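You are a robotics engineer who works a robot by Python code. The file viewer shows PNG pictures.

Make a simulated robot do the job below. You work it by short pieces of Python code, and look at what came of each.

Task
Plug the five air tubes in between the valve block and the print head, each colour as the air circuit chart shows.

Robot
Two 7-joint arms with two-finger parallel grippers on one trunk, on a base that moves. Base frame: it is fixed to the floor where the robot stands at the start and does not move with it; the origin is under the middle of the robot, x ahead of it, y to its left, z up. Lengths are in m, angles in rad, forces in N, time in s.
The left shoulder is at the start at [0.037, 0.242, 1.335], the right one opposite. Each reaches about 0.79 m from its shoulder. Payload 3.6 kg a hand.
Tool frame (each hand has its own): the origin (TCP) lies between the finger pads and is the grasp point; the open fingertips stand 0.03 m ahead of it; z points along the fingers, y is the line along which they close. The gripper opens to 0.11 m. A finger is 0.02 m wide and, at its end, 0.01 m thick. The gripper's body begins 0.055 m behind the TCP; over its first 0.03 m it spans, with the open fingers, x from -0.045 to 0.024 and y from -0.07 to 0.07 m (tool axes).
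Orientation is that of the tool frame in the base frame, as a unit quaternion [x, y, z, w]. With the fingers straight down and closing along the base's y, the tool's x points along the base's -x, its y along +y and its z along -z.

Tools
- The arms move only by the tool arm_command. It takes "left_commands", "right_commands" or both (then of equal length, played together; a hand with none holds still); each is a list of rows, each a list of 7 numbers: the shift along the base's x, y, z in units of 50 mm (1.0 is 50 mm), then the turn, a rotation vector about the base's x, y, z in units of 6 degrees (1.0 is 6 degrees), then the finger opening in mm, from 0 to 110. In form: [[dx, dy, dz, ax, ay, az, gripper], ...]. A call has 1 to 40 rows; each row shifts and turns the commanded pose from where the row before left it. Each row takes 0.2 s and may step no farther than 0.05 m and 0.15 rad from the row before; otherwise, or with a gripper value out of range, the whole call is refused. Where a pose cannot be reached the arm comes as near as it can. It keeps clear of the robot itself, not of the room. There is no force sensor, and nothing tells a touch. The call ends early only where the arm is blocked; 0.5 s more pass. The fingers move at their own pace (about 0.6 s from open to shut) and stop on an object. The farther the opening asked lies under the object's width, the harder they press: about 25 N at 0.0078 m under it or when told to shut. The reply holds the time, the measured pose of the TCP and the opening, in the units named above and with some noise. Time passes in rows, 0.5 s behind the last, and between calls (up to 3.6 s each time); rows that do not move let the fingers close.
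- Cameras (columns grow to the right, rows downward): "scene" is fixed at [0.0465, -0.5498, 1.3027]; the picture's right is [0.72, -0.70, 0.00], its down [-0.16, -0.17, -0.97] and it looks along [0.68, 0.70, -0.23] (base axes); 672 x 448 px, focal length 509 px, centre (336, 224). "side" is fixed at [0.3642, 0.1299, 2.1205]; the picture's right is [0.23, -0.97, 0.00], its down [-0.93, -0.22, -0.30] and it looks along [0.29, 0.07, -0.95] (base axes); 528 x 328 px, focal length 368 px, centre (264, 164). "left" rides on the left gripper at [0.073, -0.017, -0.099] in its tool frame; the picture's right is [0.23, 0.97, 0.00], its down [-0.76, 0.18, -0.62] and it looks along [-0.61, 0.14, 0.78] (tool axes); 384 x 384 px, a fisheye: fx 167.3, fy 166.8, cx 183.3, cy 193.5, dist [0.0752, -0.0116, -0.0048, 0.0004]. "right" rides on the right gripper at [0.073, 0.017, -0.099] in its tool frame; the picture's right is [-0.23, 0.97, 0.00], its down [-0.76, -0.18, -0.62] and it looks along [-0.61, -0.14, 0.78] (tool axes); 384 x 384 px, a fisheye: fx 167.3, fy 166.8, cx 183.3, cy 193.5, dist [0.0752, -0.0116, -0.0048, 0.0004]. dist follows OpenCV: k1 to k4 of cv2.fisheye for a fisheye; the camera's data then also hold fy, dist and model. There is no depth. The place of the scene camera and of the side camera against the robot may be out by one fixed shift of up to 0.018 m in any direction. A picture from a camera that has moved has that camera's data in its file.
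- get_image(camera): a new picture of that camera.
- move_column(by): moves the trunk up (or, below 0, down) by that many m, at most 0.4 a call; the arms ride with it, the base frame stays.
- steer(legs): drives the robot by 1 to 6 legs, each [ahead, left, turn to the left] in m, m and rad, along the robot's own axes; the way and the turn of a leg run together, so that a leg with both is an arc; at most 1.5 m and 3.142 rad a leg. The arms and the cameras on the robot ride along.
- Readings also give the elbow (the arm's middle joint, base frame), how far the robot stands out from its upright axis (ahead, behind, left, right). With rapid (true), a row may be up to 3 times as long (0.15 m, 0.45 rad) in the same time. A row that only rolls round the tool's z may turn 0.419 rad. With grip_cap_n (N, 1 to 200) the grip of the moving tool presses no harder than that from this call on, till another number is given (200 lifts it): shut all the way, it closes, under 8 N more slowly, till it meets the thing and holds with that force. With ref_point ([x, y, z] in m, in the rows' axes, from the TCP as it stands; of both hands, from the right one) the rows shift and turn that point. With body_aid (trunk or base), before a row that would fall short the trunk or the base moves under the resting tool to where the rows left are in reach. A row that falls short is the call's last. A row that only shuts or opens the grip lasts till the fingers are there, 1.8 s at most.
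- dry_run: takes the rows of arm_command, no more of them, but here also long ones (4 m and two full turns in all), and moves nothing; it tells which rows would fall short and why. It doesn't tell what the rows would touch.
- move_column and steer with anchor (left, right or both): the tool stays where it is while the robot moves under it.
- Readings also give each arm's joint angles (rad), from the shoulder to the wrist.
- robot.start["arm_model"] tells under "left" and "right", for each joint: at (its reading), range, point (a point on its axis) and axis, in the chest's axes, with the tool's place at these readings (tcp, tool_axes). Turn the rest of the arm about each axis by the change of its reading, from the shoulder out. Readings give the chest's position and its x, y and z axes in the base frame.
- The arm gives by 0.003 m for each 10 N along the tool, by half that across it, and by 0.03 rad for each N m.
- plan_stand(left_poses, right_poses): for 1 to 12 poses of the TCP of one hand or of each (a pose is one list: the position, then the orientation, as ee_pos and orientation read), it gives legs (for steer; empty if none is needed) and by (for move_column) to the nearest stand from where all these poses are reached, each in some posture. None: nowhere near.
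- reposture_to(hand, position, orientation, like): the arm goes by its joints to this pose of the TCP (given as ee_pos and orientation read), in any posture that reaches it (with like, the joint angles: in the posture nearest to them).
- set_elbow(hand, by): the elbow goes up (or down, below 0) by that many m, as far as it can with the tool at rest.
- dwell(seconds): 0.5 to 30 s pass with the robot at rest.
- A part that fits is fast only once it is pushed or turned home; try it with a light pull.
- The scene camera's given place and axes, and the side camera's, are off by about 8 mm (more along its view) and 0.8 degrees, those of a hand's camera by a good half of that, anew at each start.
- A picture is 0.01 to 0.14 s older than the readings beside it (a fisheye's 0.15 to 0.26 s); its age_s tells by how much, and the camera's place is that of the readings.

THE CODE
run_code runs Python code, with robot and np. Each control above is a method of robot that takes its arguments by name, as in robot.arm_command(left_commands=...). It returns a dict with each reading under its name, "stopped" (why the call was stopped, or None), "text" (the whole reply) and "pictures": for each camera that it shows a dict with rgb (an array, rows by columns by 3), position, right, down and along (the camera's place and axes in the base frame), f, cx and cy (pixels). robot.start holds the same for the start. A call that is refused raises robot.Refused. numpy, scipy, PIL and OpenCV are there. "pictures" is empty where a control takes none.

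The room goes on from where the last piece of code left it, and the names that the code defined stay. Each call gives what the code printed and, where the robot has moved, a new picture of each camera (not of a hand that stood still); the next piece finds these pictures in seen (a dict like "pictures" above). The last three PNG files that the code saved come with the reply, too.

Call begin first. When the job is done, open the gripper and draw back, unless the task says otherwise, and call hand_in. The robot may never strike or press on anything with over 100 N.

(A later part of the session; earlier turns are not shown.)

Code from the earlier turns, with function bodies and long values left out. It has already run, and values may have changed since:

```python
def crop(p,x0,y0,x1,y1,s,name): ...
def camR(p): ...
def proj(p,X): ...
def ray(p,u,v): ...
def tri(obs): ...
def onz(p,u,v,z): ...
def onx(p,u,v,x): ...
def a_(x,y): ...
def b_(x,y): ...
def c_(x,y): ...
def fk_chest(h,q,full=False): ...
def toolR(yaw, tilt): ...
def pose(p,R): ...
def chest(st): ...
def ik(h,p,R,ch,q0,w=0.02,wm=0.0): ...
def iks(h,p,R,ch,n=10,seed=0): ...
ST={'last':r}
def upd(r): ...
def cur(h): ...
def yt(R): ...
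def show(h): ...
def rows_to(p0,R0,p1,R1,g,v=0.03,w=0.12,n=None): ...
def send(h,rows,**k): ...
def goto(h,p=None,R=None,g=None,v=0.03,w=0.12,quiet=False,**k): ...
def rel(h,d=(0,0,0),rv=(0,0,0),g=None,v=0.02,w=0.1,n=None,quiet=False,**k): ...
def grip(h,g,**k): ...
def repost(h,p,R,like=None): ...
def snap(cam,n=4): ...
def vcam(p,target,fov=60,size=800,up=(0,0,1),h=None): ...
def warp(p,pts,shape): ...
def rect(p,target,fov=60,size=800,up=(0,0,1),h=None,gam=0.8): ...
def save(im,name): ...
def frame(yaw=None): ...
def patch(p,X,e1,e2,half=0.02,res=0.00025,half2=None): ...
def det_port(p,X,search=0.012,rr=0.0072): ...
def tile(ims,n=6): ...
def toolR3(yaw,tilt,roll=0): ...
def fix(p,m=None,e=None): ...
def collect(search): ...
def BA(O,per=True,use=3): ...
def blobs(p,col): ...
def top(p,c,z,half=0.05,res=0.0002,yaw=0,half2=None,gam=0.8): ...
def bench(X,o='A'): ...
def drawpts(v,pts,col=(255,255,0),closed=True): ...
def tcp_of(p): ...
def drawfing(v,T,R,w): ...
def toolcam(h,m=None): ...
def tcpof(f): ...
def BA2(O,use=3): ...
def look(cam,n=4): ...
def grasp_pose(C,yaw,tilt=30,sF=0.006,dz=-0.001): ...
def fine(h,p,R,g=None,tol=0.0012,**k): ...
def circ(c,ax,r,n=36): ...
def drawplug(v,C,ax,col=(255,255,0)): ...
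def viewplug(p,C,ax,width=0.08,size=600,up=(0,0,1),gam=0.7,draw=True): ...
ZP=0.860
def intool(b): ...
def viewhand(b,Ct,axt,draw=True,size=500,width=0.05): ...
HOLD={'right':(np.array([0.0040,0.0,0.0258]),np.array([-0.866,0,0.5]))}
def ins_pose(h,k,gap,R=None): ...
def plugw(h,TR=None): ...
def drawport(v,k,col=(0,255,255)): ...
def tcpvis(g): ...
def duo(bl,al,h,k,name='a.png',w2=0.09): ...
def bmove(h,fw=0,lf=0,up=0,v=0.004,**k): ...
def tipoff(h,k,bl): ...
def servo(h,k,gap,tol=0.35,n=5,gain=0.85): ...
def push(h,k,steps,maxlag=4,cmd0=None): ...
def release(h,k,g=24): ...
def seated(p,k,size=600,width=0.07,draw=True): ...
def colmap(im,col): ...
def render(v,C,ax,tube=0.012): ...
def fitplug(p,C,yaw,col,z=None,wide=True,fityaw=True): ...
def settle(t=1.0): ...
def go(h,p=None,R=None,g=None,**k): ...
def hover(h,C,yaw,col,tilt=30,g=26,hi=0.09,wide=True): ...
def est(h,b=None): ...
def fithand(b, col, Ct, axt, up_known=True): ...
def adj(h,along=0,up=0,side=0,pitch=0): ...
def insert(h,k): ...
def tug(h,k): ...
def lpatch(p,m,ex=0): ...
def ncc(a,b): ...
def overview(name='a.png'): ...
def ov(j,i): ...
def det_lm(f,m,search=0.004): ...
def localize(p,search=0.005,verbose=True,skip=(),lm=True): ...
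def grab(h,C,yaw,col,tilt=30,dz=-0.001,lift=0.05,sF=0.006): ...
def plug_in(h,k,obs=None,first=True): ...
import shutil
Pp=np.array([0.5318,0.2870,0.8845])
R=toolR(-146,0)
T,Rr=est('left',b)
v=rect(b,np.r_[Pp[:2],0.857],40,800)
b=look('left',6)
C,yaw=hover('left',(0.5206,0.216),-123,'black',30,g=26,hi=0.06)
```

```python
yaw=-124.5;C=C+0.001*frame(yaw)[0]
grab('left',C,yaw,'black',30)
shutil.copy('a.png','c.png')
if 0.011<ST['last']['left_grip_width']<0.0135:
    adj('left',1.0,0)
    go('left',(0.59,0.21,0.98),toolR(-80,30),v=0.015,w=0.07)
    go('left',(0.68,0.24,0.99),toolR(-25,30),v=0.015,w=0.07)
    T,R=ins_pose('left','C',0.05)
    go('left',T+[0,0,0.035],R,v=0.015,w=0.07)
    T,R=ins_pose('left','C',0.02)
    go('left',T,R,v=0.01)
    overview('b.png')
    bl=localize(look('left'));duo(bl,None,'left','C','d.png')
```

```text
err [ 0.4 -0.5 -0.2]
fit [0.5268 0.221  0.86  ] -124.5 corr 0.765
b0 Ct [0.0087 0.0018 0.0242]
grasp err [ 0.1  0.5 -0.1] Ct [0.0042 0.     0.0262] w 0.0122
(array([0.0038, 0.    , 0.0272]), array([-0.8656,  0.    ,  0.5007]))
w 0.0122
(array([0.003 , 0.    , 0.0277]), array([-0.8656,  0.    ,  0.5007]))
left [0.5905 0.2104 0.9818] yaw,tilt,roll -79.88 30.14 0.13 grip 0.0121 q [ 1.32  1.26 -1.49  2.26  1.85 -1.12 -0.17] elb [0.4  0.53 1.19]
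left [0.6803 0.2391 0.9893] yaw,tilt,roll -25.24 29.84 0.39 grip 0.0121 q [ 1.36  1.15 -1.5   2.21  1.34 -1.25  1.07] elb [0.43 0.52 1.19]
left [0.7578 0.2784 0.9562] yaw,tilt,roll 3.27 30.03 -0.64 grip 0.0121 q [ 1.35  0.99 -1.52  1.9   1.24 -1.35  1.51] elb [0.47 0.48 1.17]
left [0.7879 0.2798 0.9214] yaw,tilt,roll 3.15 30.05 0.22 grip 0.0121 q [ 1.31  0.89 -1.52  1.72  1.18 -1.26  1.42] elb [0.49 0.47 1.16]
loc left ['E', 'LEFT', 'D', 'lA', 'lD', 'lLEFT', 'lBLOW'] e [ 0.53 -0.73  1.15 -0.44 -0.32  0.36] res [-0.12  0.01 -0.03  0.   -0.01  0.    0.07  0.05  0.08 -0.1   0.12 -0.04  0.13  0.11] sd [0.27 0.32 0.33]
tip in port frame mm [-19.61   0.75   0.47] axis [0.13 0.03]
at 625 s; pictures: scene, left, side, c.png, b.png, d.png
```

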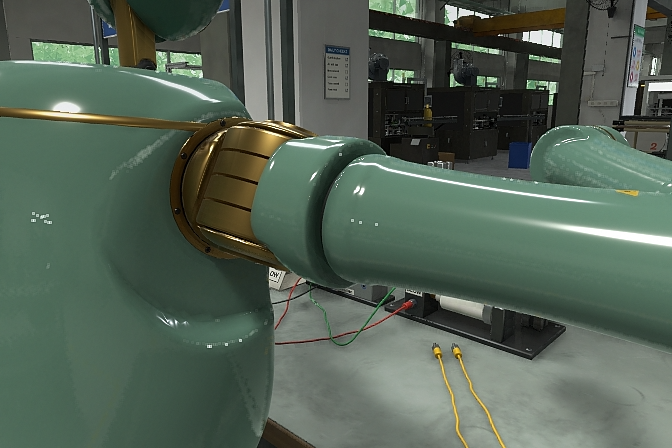

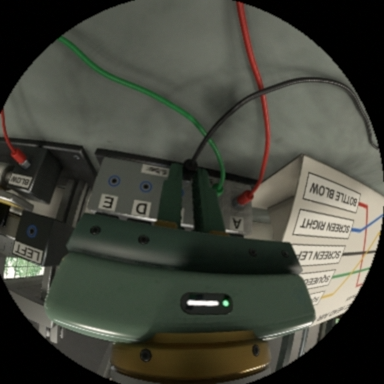

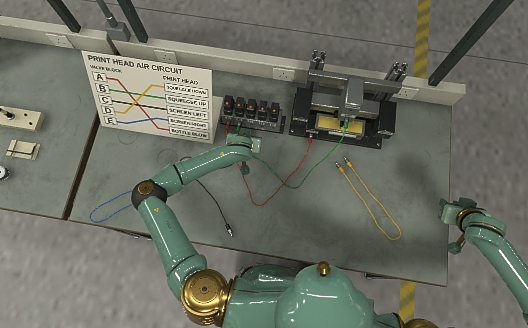

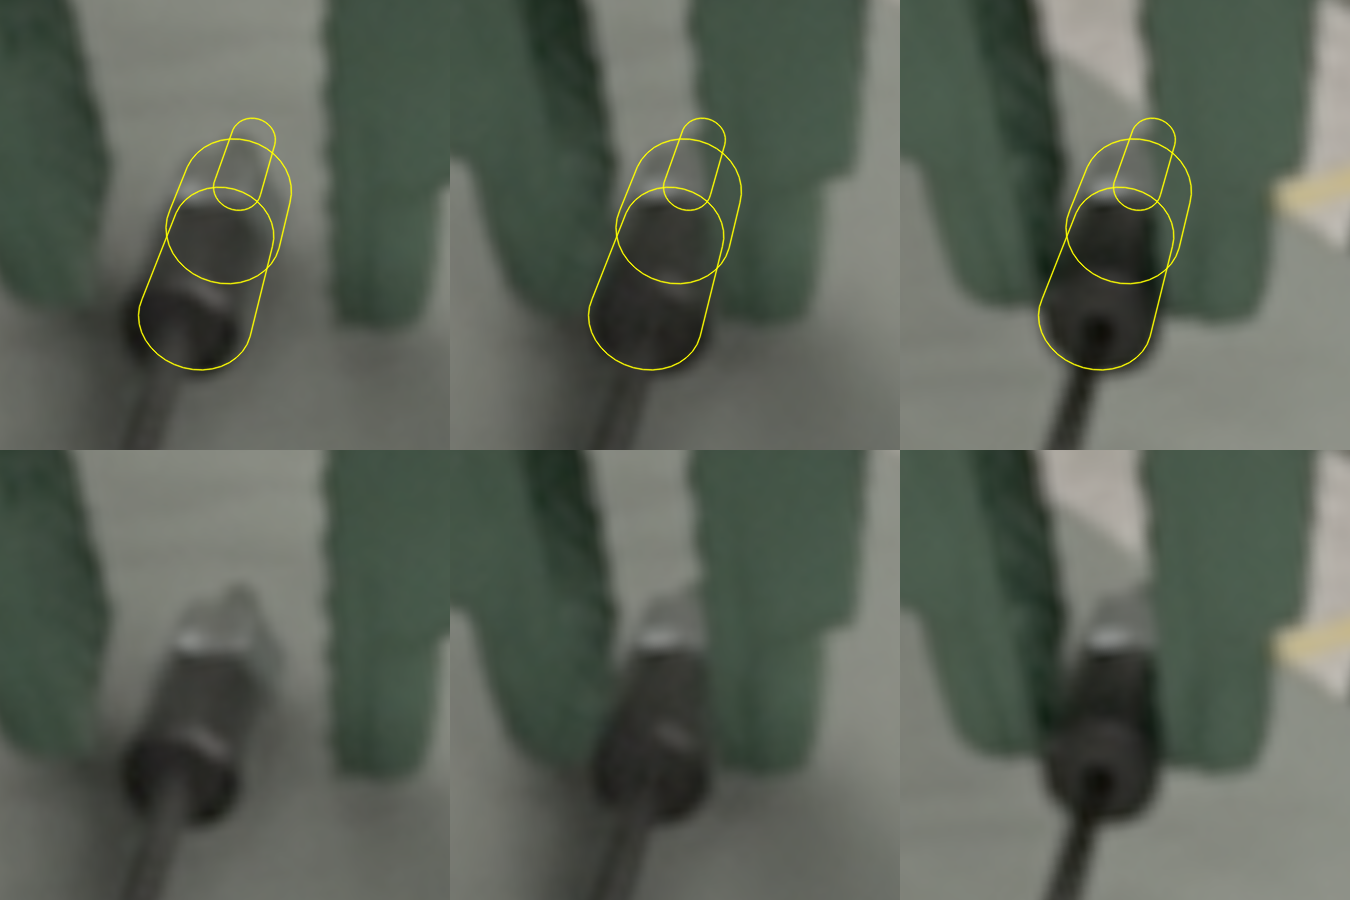

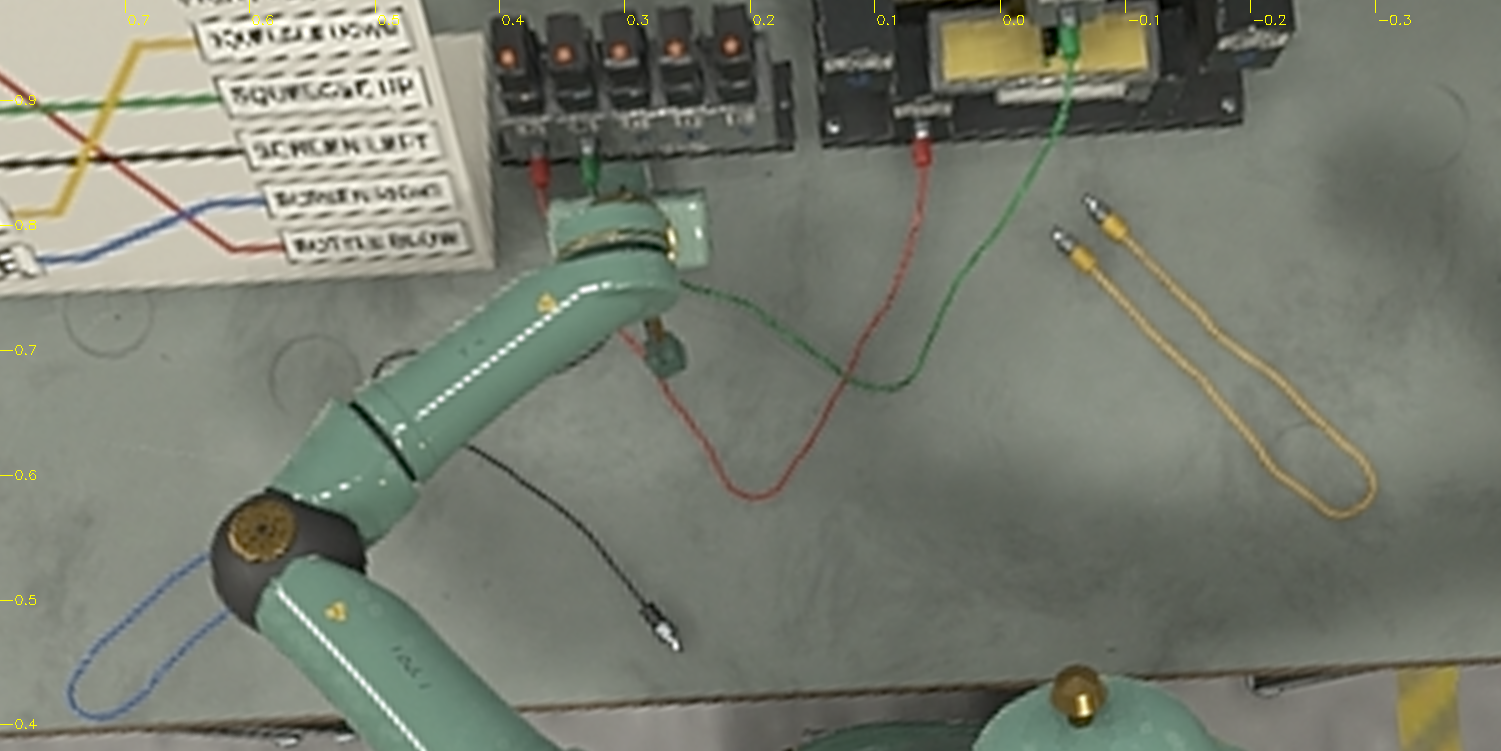

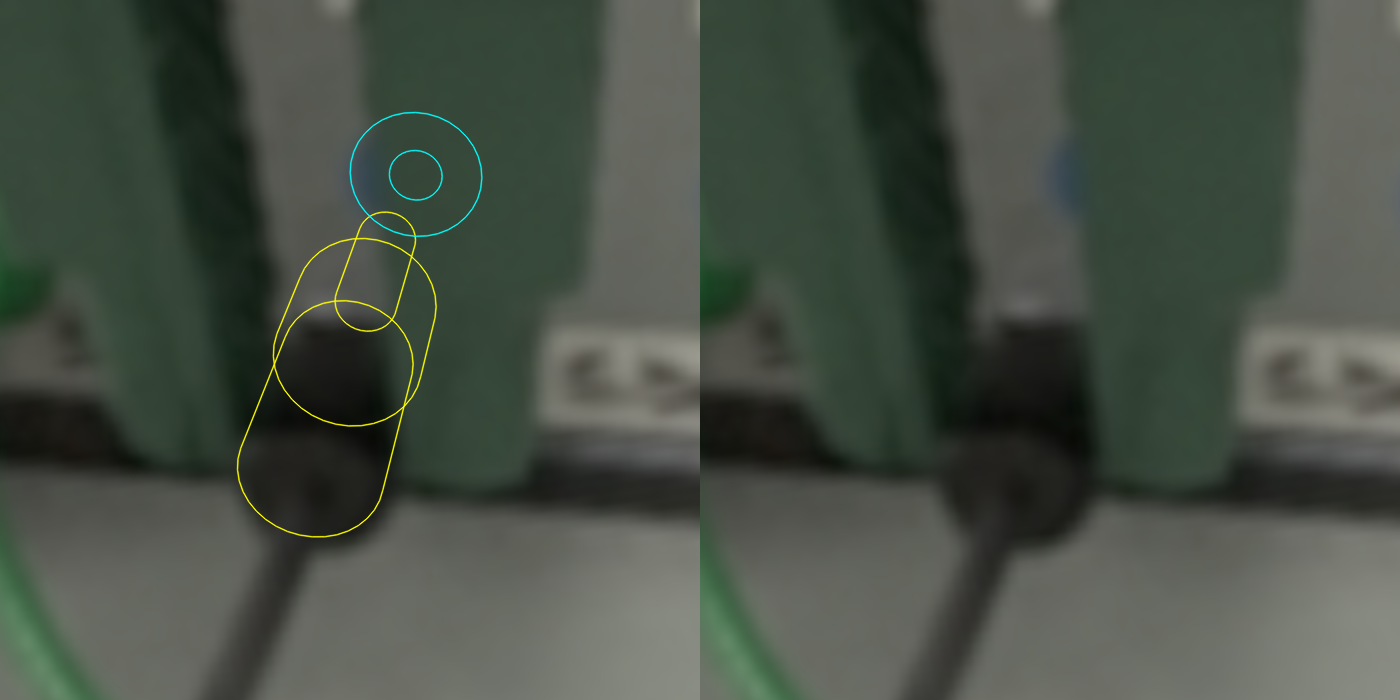

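```python
HOLD['left']=(np.array([0.0041,0,0.0274]),HOLD['left'][1])
ok=plug_in('left','C')
```

```text
tip [-20.73   0.73   0.17] ['E', 'LEFT', 'D', 'lA', 'lD', 'lLEFT', 'lBLOW']
 tip [-11.82  -0.23   0.62] ['E', 'LEFT', 'D', 'lA', 'lD', 'lLEFT', 'lBLOW']
 tip [-11.84  -0.24   0.56] ['E', 'LEFT', 'D', 'lA', 'lD', 'lLEFT', 'lBLOW']
 tip [-4.42  0.73 -0.81] ['E', 'LEFT', 'D', 'lA', 'lD', 'lLEFT', 'lBLOW']
 tip [-4.41  0.72 -0.84] ['E', 'LEFT', 'D', 'lA', 'lD', 'lLEFT', 'lBLOW']
 tip [-3.48 -0.1  -0.27] ['E', 'LEFT', 'D', 'lA', 'lD', 'lLEFT', 'lBLOW']
cmd -0.5 tip [-0.24 -0.55  0.99] lag -0.3 ytr [ 3.22 30.12  0.23] w 0.0121 7
cmd 2.5 tip [2.75 0.23 0.56] lag -0.2 ytr [ 3.14 30.21  0.25] w 0.0121 6
cmd 5.5 tip [3.95 0.16 0.63] lag 1.6 ytr [ 3.31 30.01  0.35] w 0.0121 6
cmd 8.5 tip [7.47 0.18 0.59] lag 1.0 ytr [ 3.34 29.99  0.34] w 0.0121 5
cmd 11.5 tip [ 8.99  0.16 -0.2 ] lag 2.5 ytr [ 3.42 29.84  0.4 ] w 0.0119 5
cmd 14.5 tip [10.13  0.1  -0.43] lag 4.4 ytr [ 3.37 29.47  0.43] w 0.0119 5
cmd 17.5 tip [13.36  0.15 -0.5 ] lag 4.2 ytr [ 3.37 29.37  0.42] w 0.0119 5
cmd 19.5 tip [14.39  0.16 -0.55] lag 5.1 ytr [ 3.33 29.41  0.37] w 0.0119 5
cmd 21.5 tip [14.61  0.14 -0.57] lag 6.9 ytr [ 3.15 28.96  0.35] w 0.0119 5
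cmd 23.5 tip [14.66  0.16 -0.42] lag 8.9 ytr [ 3.19 28.7   0.4 ] w 0.0119 4
home
home 14.66 pulled 14.66 pushed 14.63 eased 14.68
tip in port frame mm [14.68  0.1  -0.07] axis [ 0.24 -0.38]
at 660 s; pictures: scene, left, side, b.png, a.png
```

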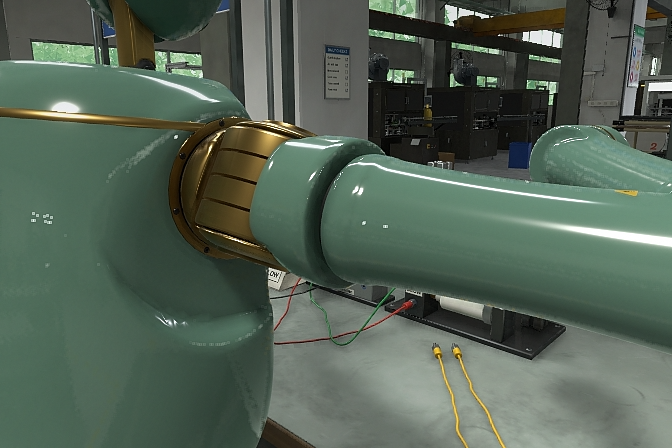

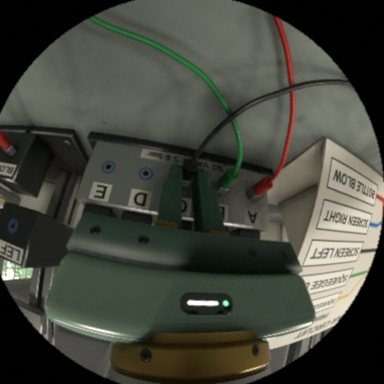

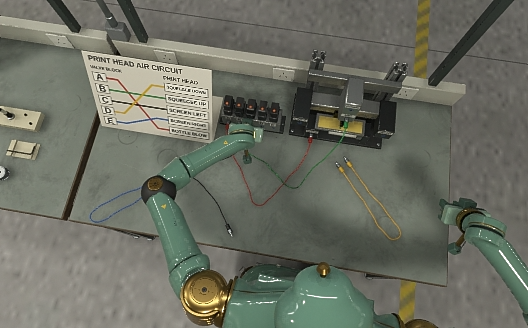

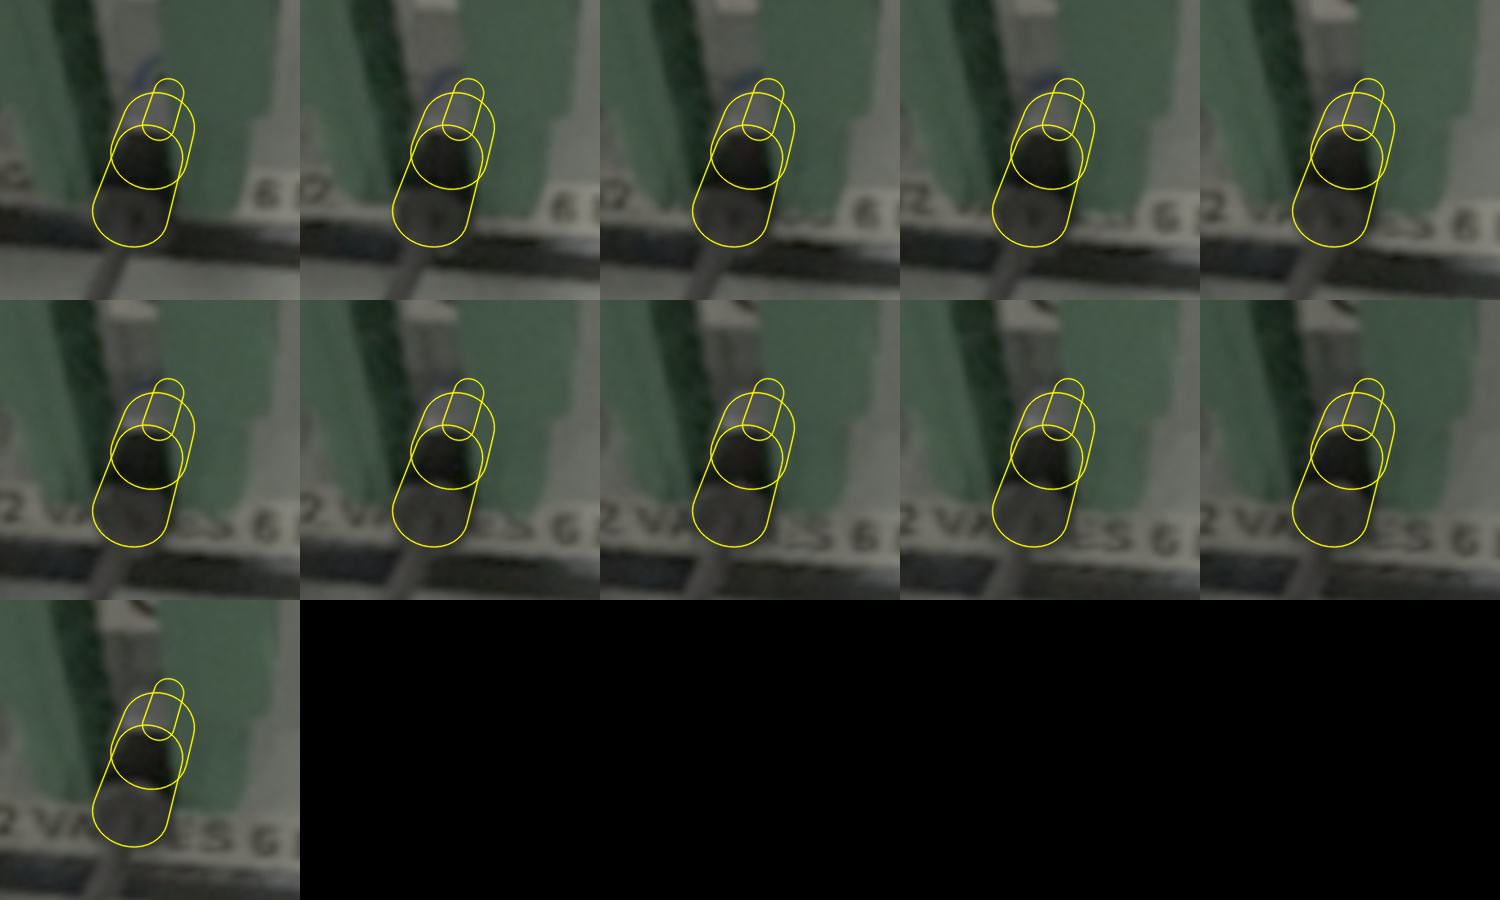

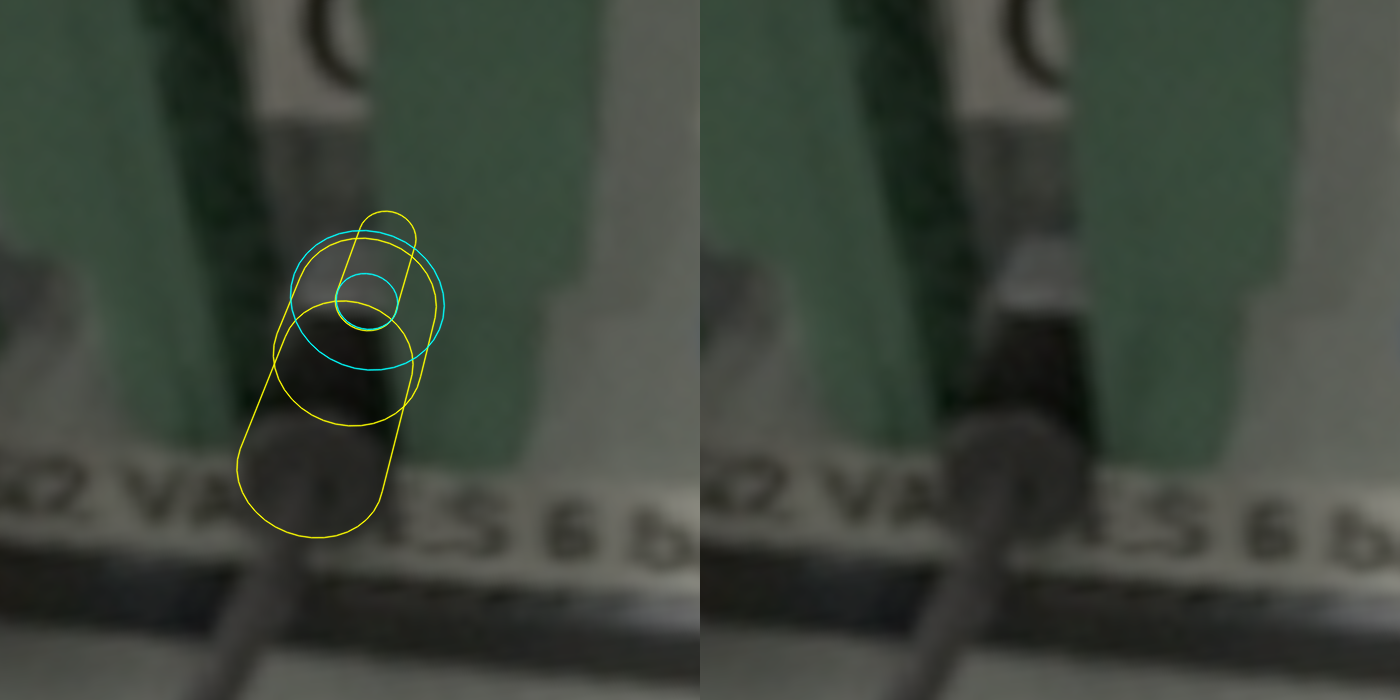

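```python
release('left','C')
go('left',(0.66,0.28,1.03),toolR(-45,30),26,quiet=True)
overview('b.png')
go('left',(0.56,0.28,0.99),toolR(-110,30),26)
C,yaw=hover('left',(0.487,0.278),-142.5,'black',30,g=26,hi=0.06)
```

```text
left [0.5605 0.2798 0.9886] yaw,tilt,roll -110.18 29.91 -0.09 grip 0.0263 q [ 1.26  1.38 -1.39  2.12  2.32 -1.48 -0.86] elb [0.37 0.54 1.2 ]
left [0.4944 0.2837 0.9149] yaw,tilt,roll -142.35 29.95 -0.17 grip 0.0263 q [ 1.2   1.31 -1.58  2.15  2.2  -1.56 -1.28] elb [0.38 0.54 1.18]
fit [0.4899 0.28   0.86  ] -147.0 corr 0.85
at 680 s; pictures: scene, left, side, b.png, a.png
```

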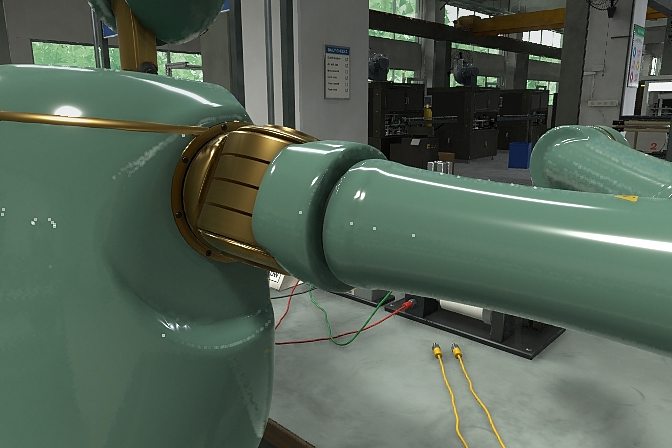

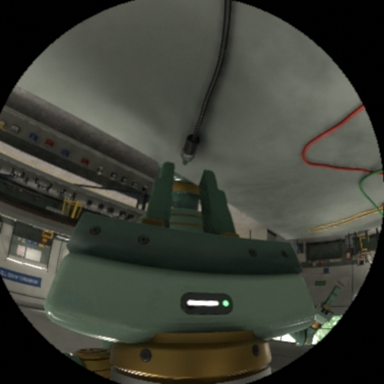

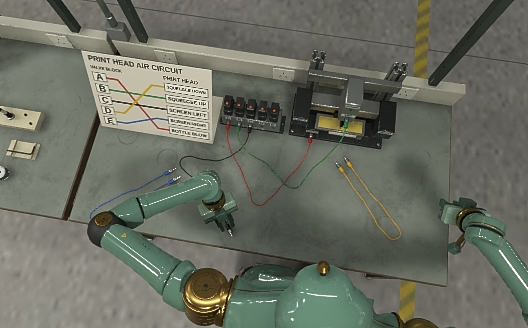

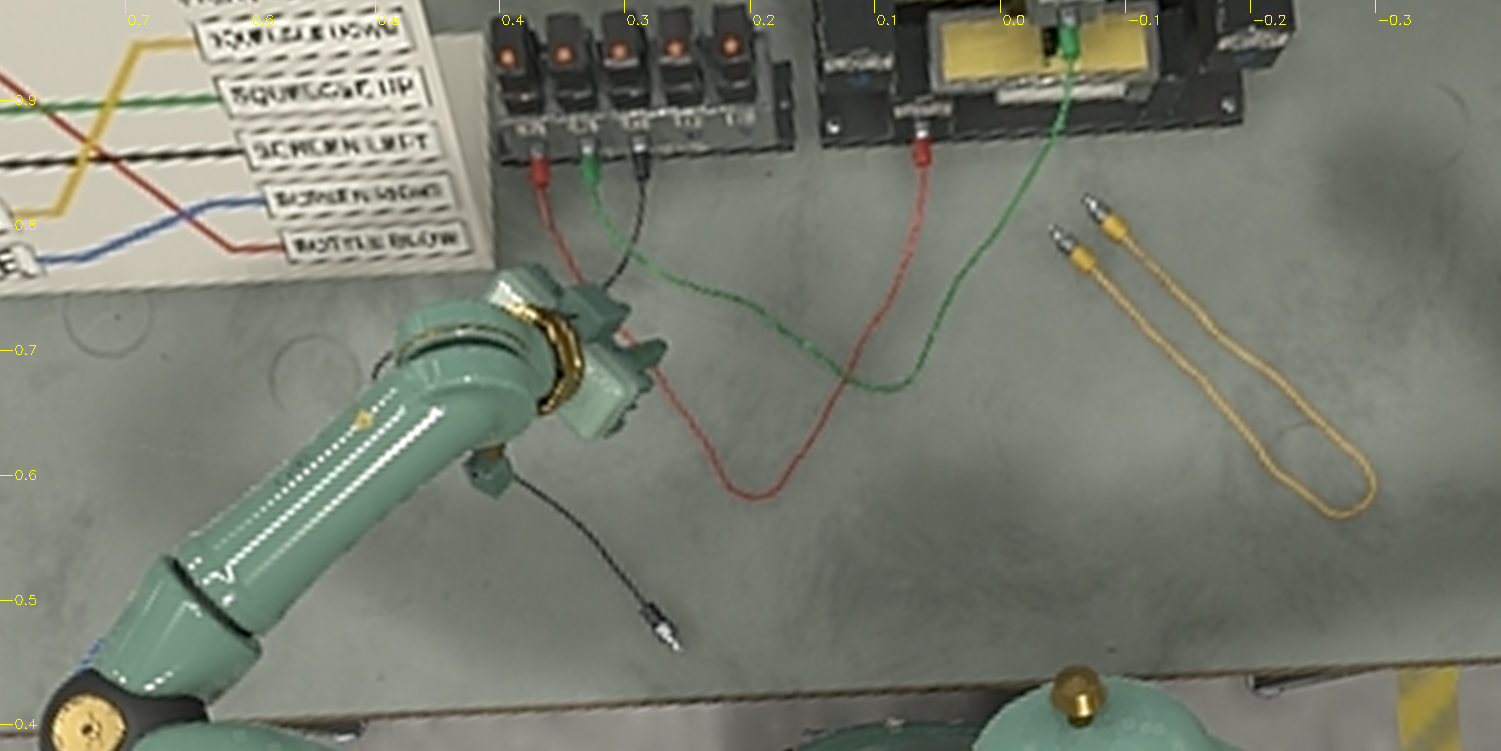

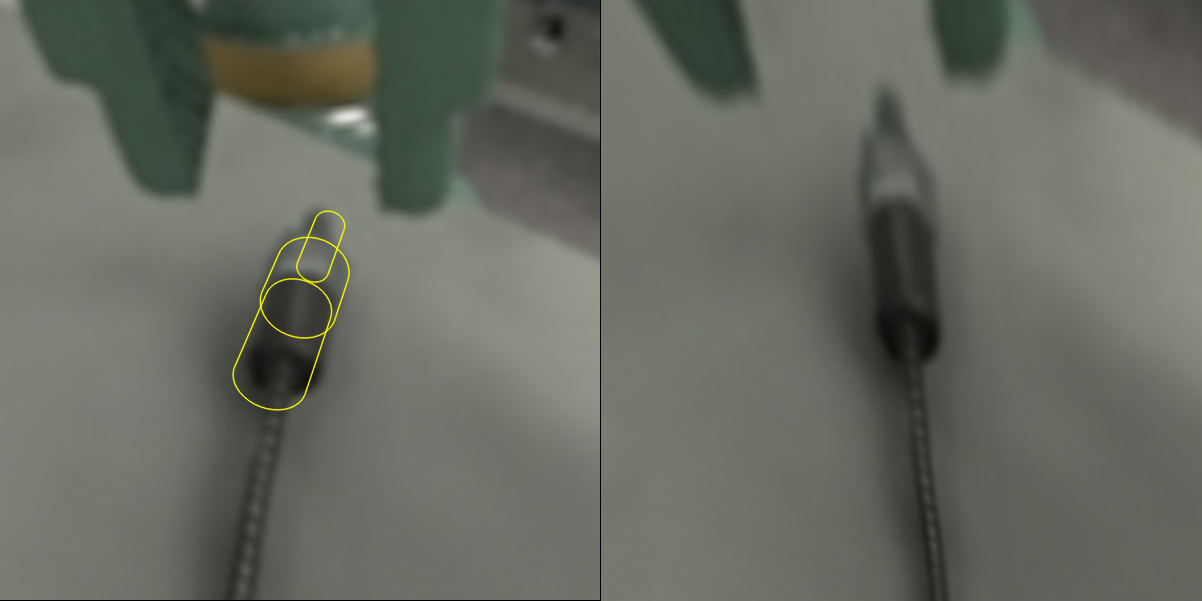

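```python
f,l,u=frame(yaw);C=C+0.001*f-0.0008*l;yaw=-141.5
grab('left',C,yaw,'black',30)
shutil.copy('a.png','c.png')
if 0.011<ST['last']['left_grip_width']<0.0135:
    adj('left',1.0,0)
    go('left',(0.54,0.22,0.98),toolR(-105,30),v=0.015,w=0.07)
    go('left',(0.62,0.14,1.01),toolR(-55,30),v=0.015,w=0.07)
    T,R=ins_pose('left','LEFT',0.07)
    go('left',T+[0,0,0.015],R,v=0.015,w=0.07)
    T,R=ins_pose('left','LEFT',0.02)
    go('left',T,R,v=0.01)
    overview('b.png')
    bl=localize(look('left'));duo(bl,None,'left','LEFT','d.png')
```

```text
err [-0.8  0.1  0.2]
fit [0.4907 0.2805 0.86  ] -141.5 corr 0.765
b0 Ct [0.0058 0.0005 0.0253]
grasp err [ 0.1  0.6 -0. ] Ct [0.0044 0.     0.0263] w 0.0123
(array([0.0041, 0.    , 0.0272]), array([-0.8627,  0.    ,  0.5058]))
w 0.0124
(array([0.0032, 0.    , 0.0277]), array([-0.8627,  0.    ,  0.5058]))
left [0.5389 0.22   0.9804] yaw,tilt,roll -105.29 30.24 0.09 grip 0.0124 q [ 1.29  1.31 -1.46  2.29  2.11 -1.3  -0.61] elb [0.38 0.53 1.19]
left [0.6191 0.1401 1.0114] yaw,tilt,roll -54.71 29.47 0.26 grip 0.0123 q [ 1.42  1.   -1.49  2.34  1.52 -1.28  0.79] elb [0.47 0.49 1.19]
left [0.7474 0.1095 1.0161] yaw,tilt,roll 2.92 30.26 -0.19 grip 0.0123 q [ 1.55  0.55 -1.58  1.91  1.46 -1.76  2.  ] elb [0.56 0.38 1.2 ]
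left [0.7942 0.1086 1.0079] yaw,tilt,roll 3.03 30.26 -0.22 grip 0.0123 q [ 1.52  0.49 -1.55  1.69  1.41 -1.66  1.81] elb [0.57 0.36 1.19]
loc left ['E', 'DOWN', 'lB', 'lC', 'lD', 'lBLOW'] e [-0.97 -0.26  0.4  -0.57  0.01 -0.  ] res [ 0.06 -0.11 -0.01  0.02 -0.02 -0.01 -0.01  0.21 -0.1  -0.09 -0.04  0.11] sd [0.23 0.35 0.36]
tip in port frame mm [-21.89  -1.82   2.98] axis [-0.14  0.02]
at 713 s; pictures: scene, left, side, c.png, b.png, d.png
```

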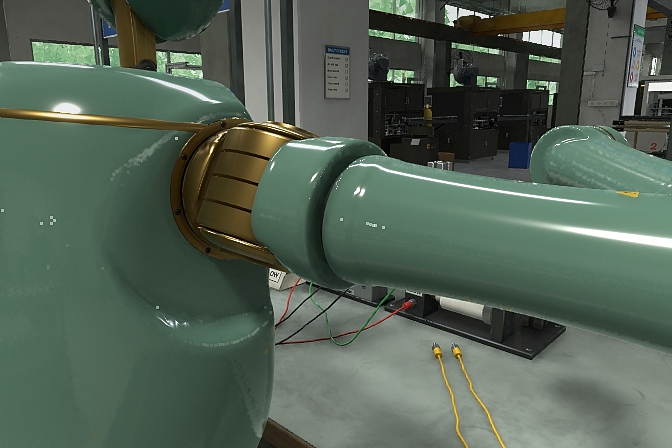

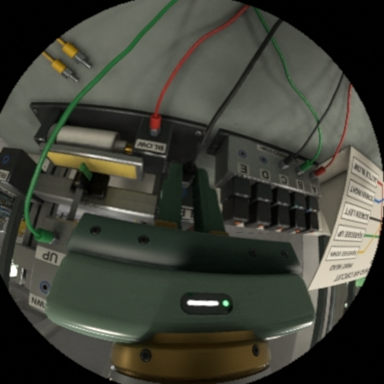

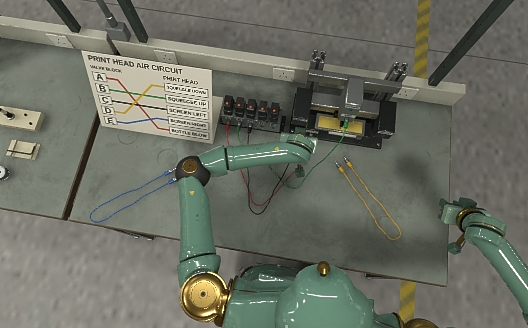

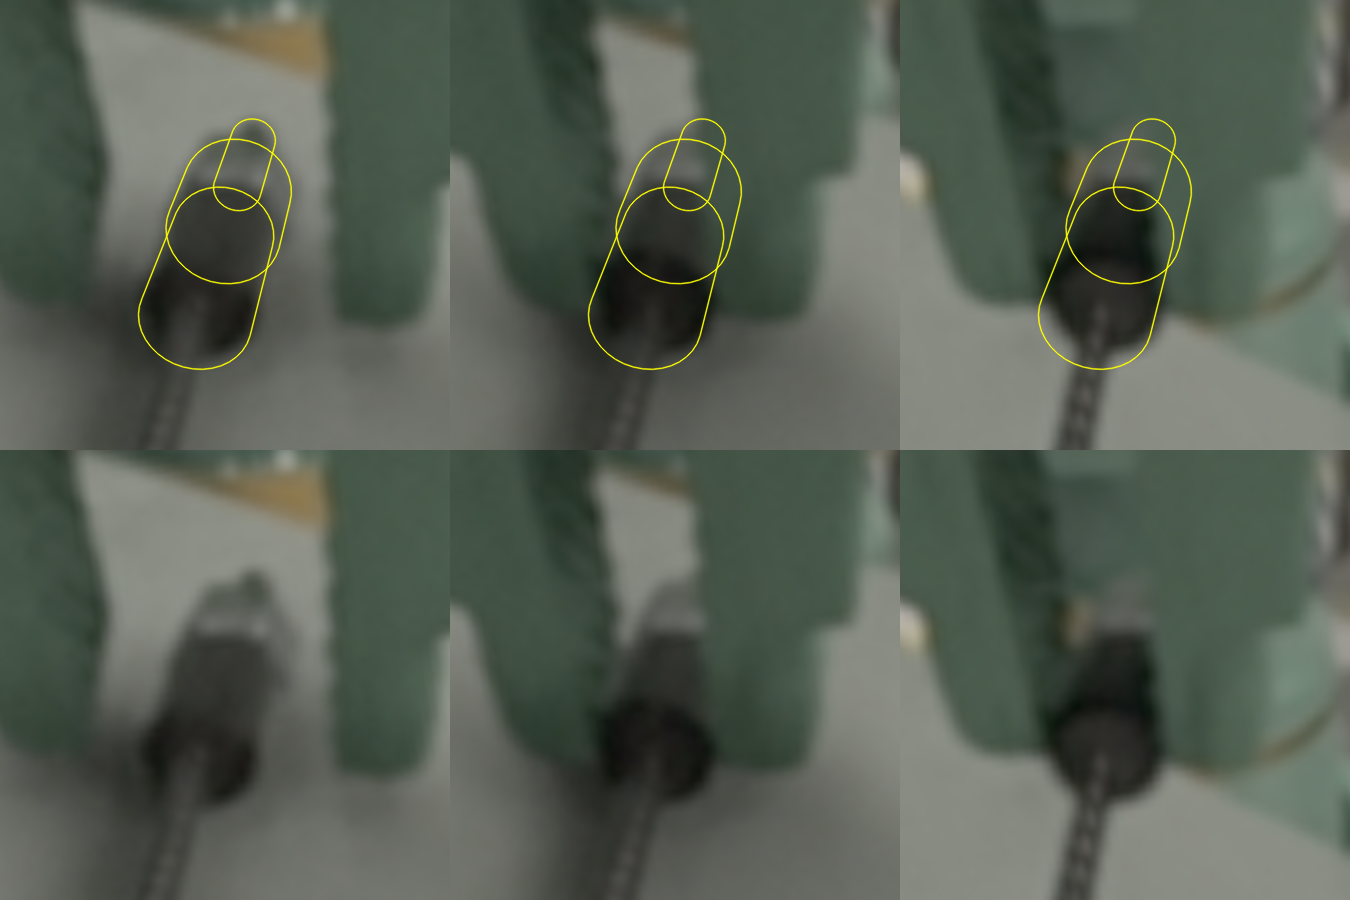

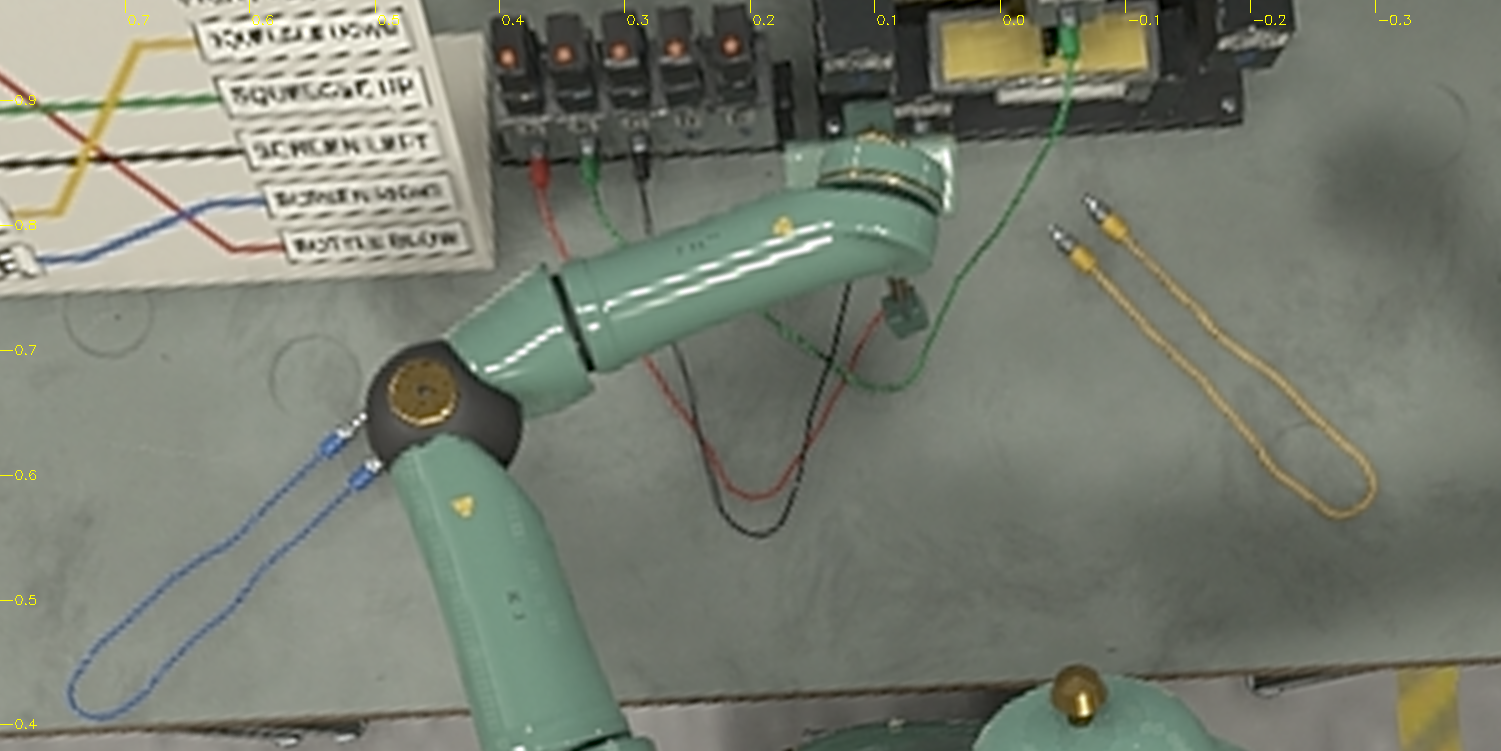

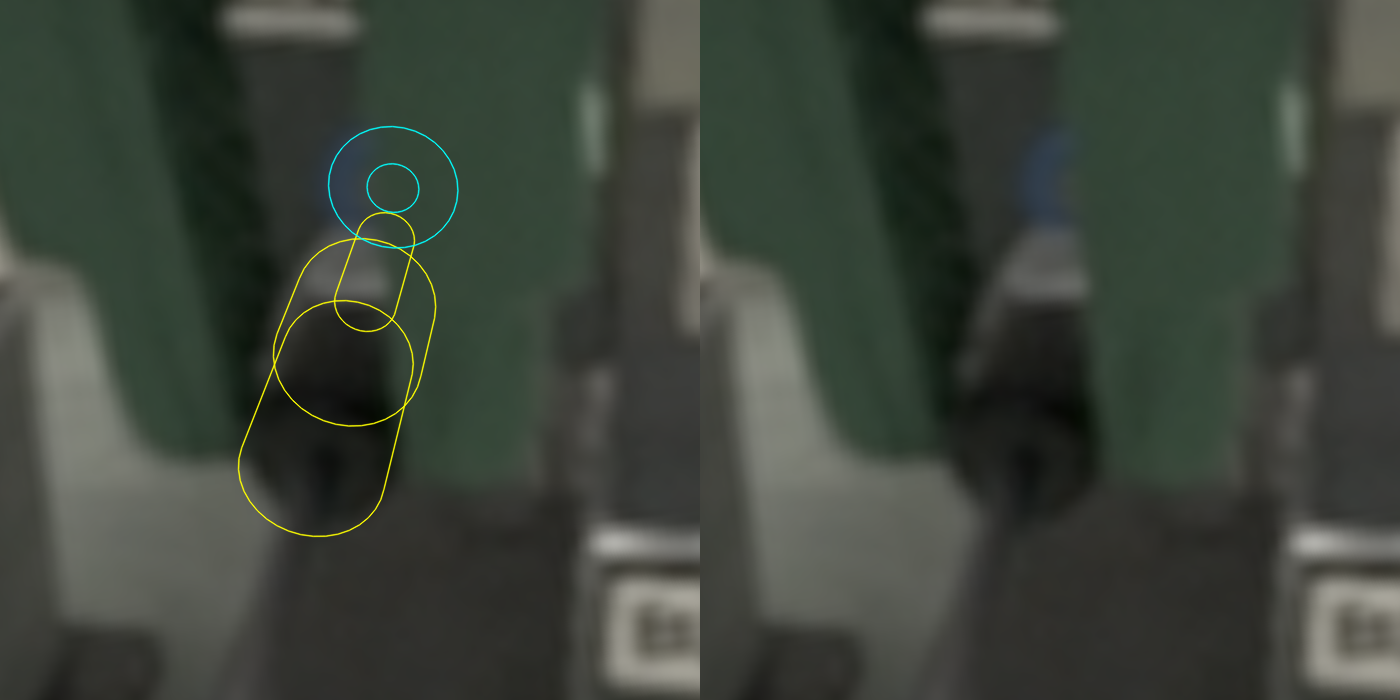

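```python
adj('left',1.6,0.2)
ok=plug_in('left','LEFT')
```

```text
(array([0.0017, 0.    , 0.0284]), array([-0.8627,  0.    ,  0.5058]))
 tip [-20.31  -1.82   3.17] ['E', 'DOWN', 'lB', 'lC', 'lD', 'lBLOW']
 tip [-10.66   0.14   0.15] ['E', 'DOWN', 'D', 'lA', 'lB', 'lC', 'lD', 'lV2', 'lBLOW', 'lUP']
 tip [-10.65   0.16   0.17] ['E', 'DOWN', 'D', 'lA', 'lB', 'lC', 'lD', 'lV2', 'lBLOW', 'lUP']
 tip [-4.94  0.64 -0.92] ['E', 'D', 'lA', 'lB', 'lC', 'lD', 'lV2', 'lBLOW', 'lUP']
 tip [-4.95  0.67 -0.91] ['E', 'D', 'lA', 'lB', 'lC', 'lD', 'lV2', 'lBLOW', 'lUP']
 tip [-2.98  0.48 -0.55] ['E', 'D', 'lA', 'lB', 'lC', 'lD', 'lV2', 'lBLOW', 'lUP']
 tip [-3.32 -0.32 -0.08] ['E', 'D', 'lA', 'lB', 'lC', 'lD', 'lV2', 'lBLOW', 'lUP']
cmd -0.3 tip [-0.32 -0.58  0.62] lag -0.0 ytr [ 2.88 30.34 -0.17] w 0.0123 8
cmd 2.7 tip [ 0.95 -0.24  0.09] lag 1.7 ytr [ 3.25 30.09  0.03] w 0.0123 8
cmd 5.7 tip [4.5  0.46 0.16] lag 1.2 ytr [ 3.26 30.66  0.14] w 0.0123 7
cmd 8.7 tip [7.03 0.4  0.18] lag 1.6 ytr [ 3.25 30.65  0.14] w 0.0123 7
cmd 11.7 tip [8.65 0.4  0.17] lag 3.0 ytr [ 3.27 30.24  0.1 ] w 0.0123 8
cmd 14.7 tip [10.19  0.33  0.21] lag 4.5 ytr [ 3.31 29.95  0.2 ] w 0.0123 6
cmd 17.7 tip [14.43  0.28  0.27] lag 3.2 ytr [ 3.26 30.18  0.05] w 0.0123 8
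cmd 19.7 tip [14.57  0.17  0.26] lag 5.1 ytr [ 3.17 29.78  0.11] w 0.0123 8
cmd 21.7 tip [14.54  0.3   0.14] lag 7.1 ytr [ 3.21 29.76  0.18] w 0.0123 8
home
home 14.54 pulled 14.49 pushed 14.56 eased 14.50
tip in port frame mm [14.5   0.07  0.1 ] axis [ 0.21 -0.06]
at 748 s; pictures: scene, left, side, b.png, a.png
```

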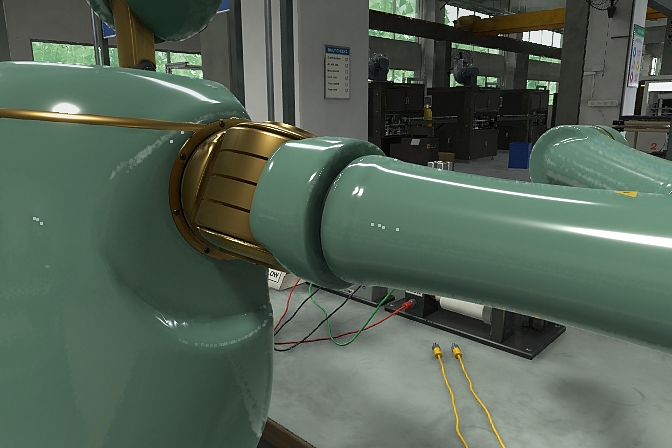

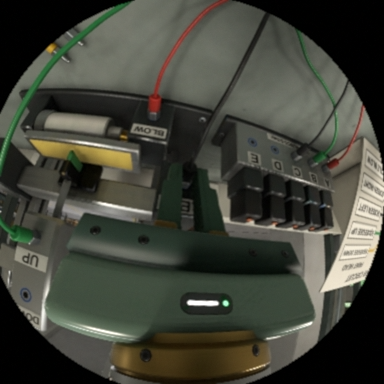

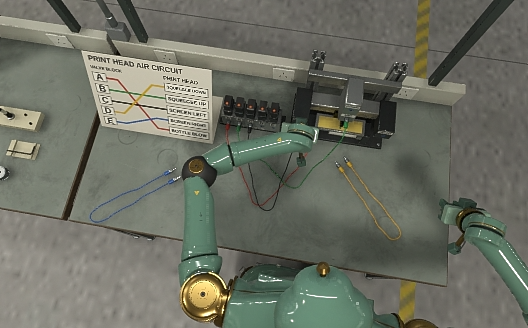

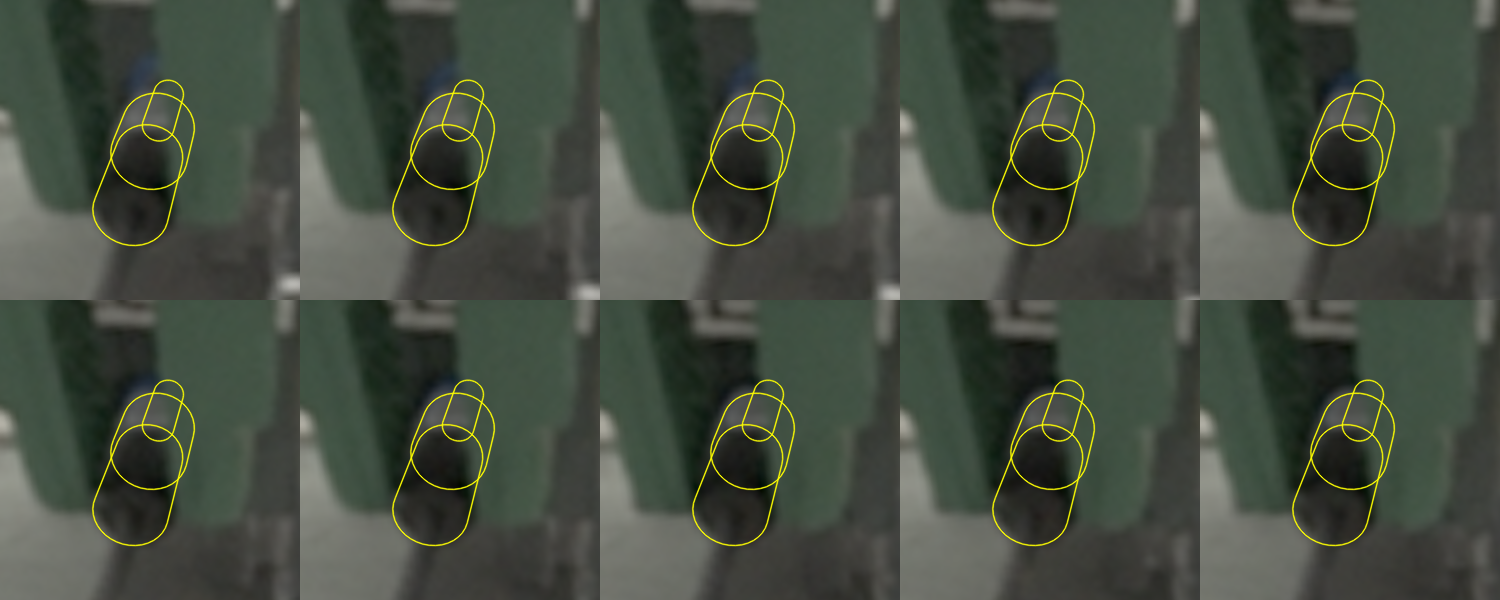

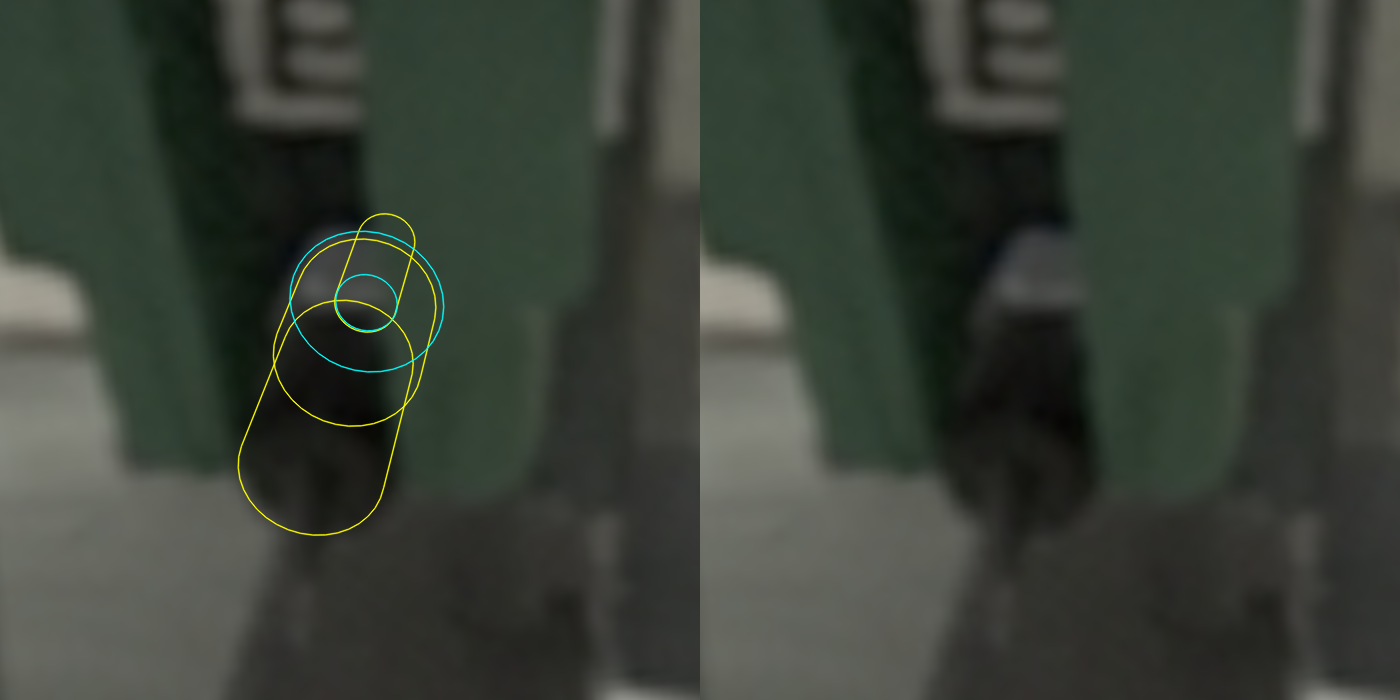

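```python
release('left','LEFT')
go('left',(0.72,0.22,1.10),toolR(0,30),26,quiet=True)
go('left',(0.64,0.38,1.10),toolR(-10,30),26)
go('right',(0.70,-0.20,1.02),toolR(30,30),26)
C,yaw=hover('right',(0.7977,-0.0935),43,'yellow',30,g=26,hi=0.07)
```

```text
left [0.6386 0.3817 1.0973] yaw,tilt,roll -9.71 30.35 0.14 grip 0.026 q [ 1.56  1.6  -1.35  2.27  1.77 -1.4   0.95] elb [0.3  0.56 1.24]
right [ 0.7011 -0.1996  1.0225] yaw,tilt,roll 30.2 30.2 -0.23 grip 0.0258 q [ 1.17  0.98 -1.13  2.15  1.5  -1.52  1.02] elb [ 0.46 -0.49  1.15]
right [ 0.7922 -0.0995  0.9156] yaw,tilt,roll 42.93 29.6 -0.06 grip 0.0258 q [ 1.1   0.52 -1.2   1.54  1.34 -1.3   0.55] elb [ 0.53 -0.37  1.09]
fit [ 0.7978 -0.0935  0.86  ] 45.5 corr 0.981
at 770 s; pictures: scene, right, left, side, a.png
```

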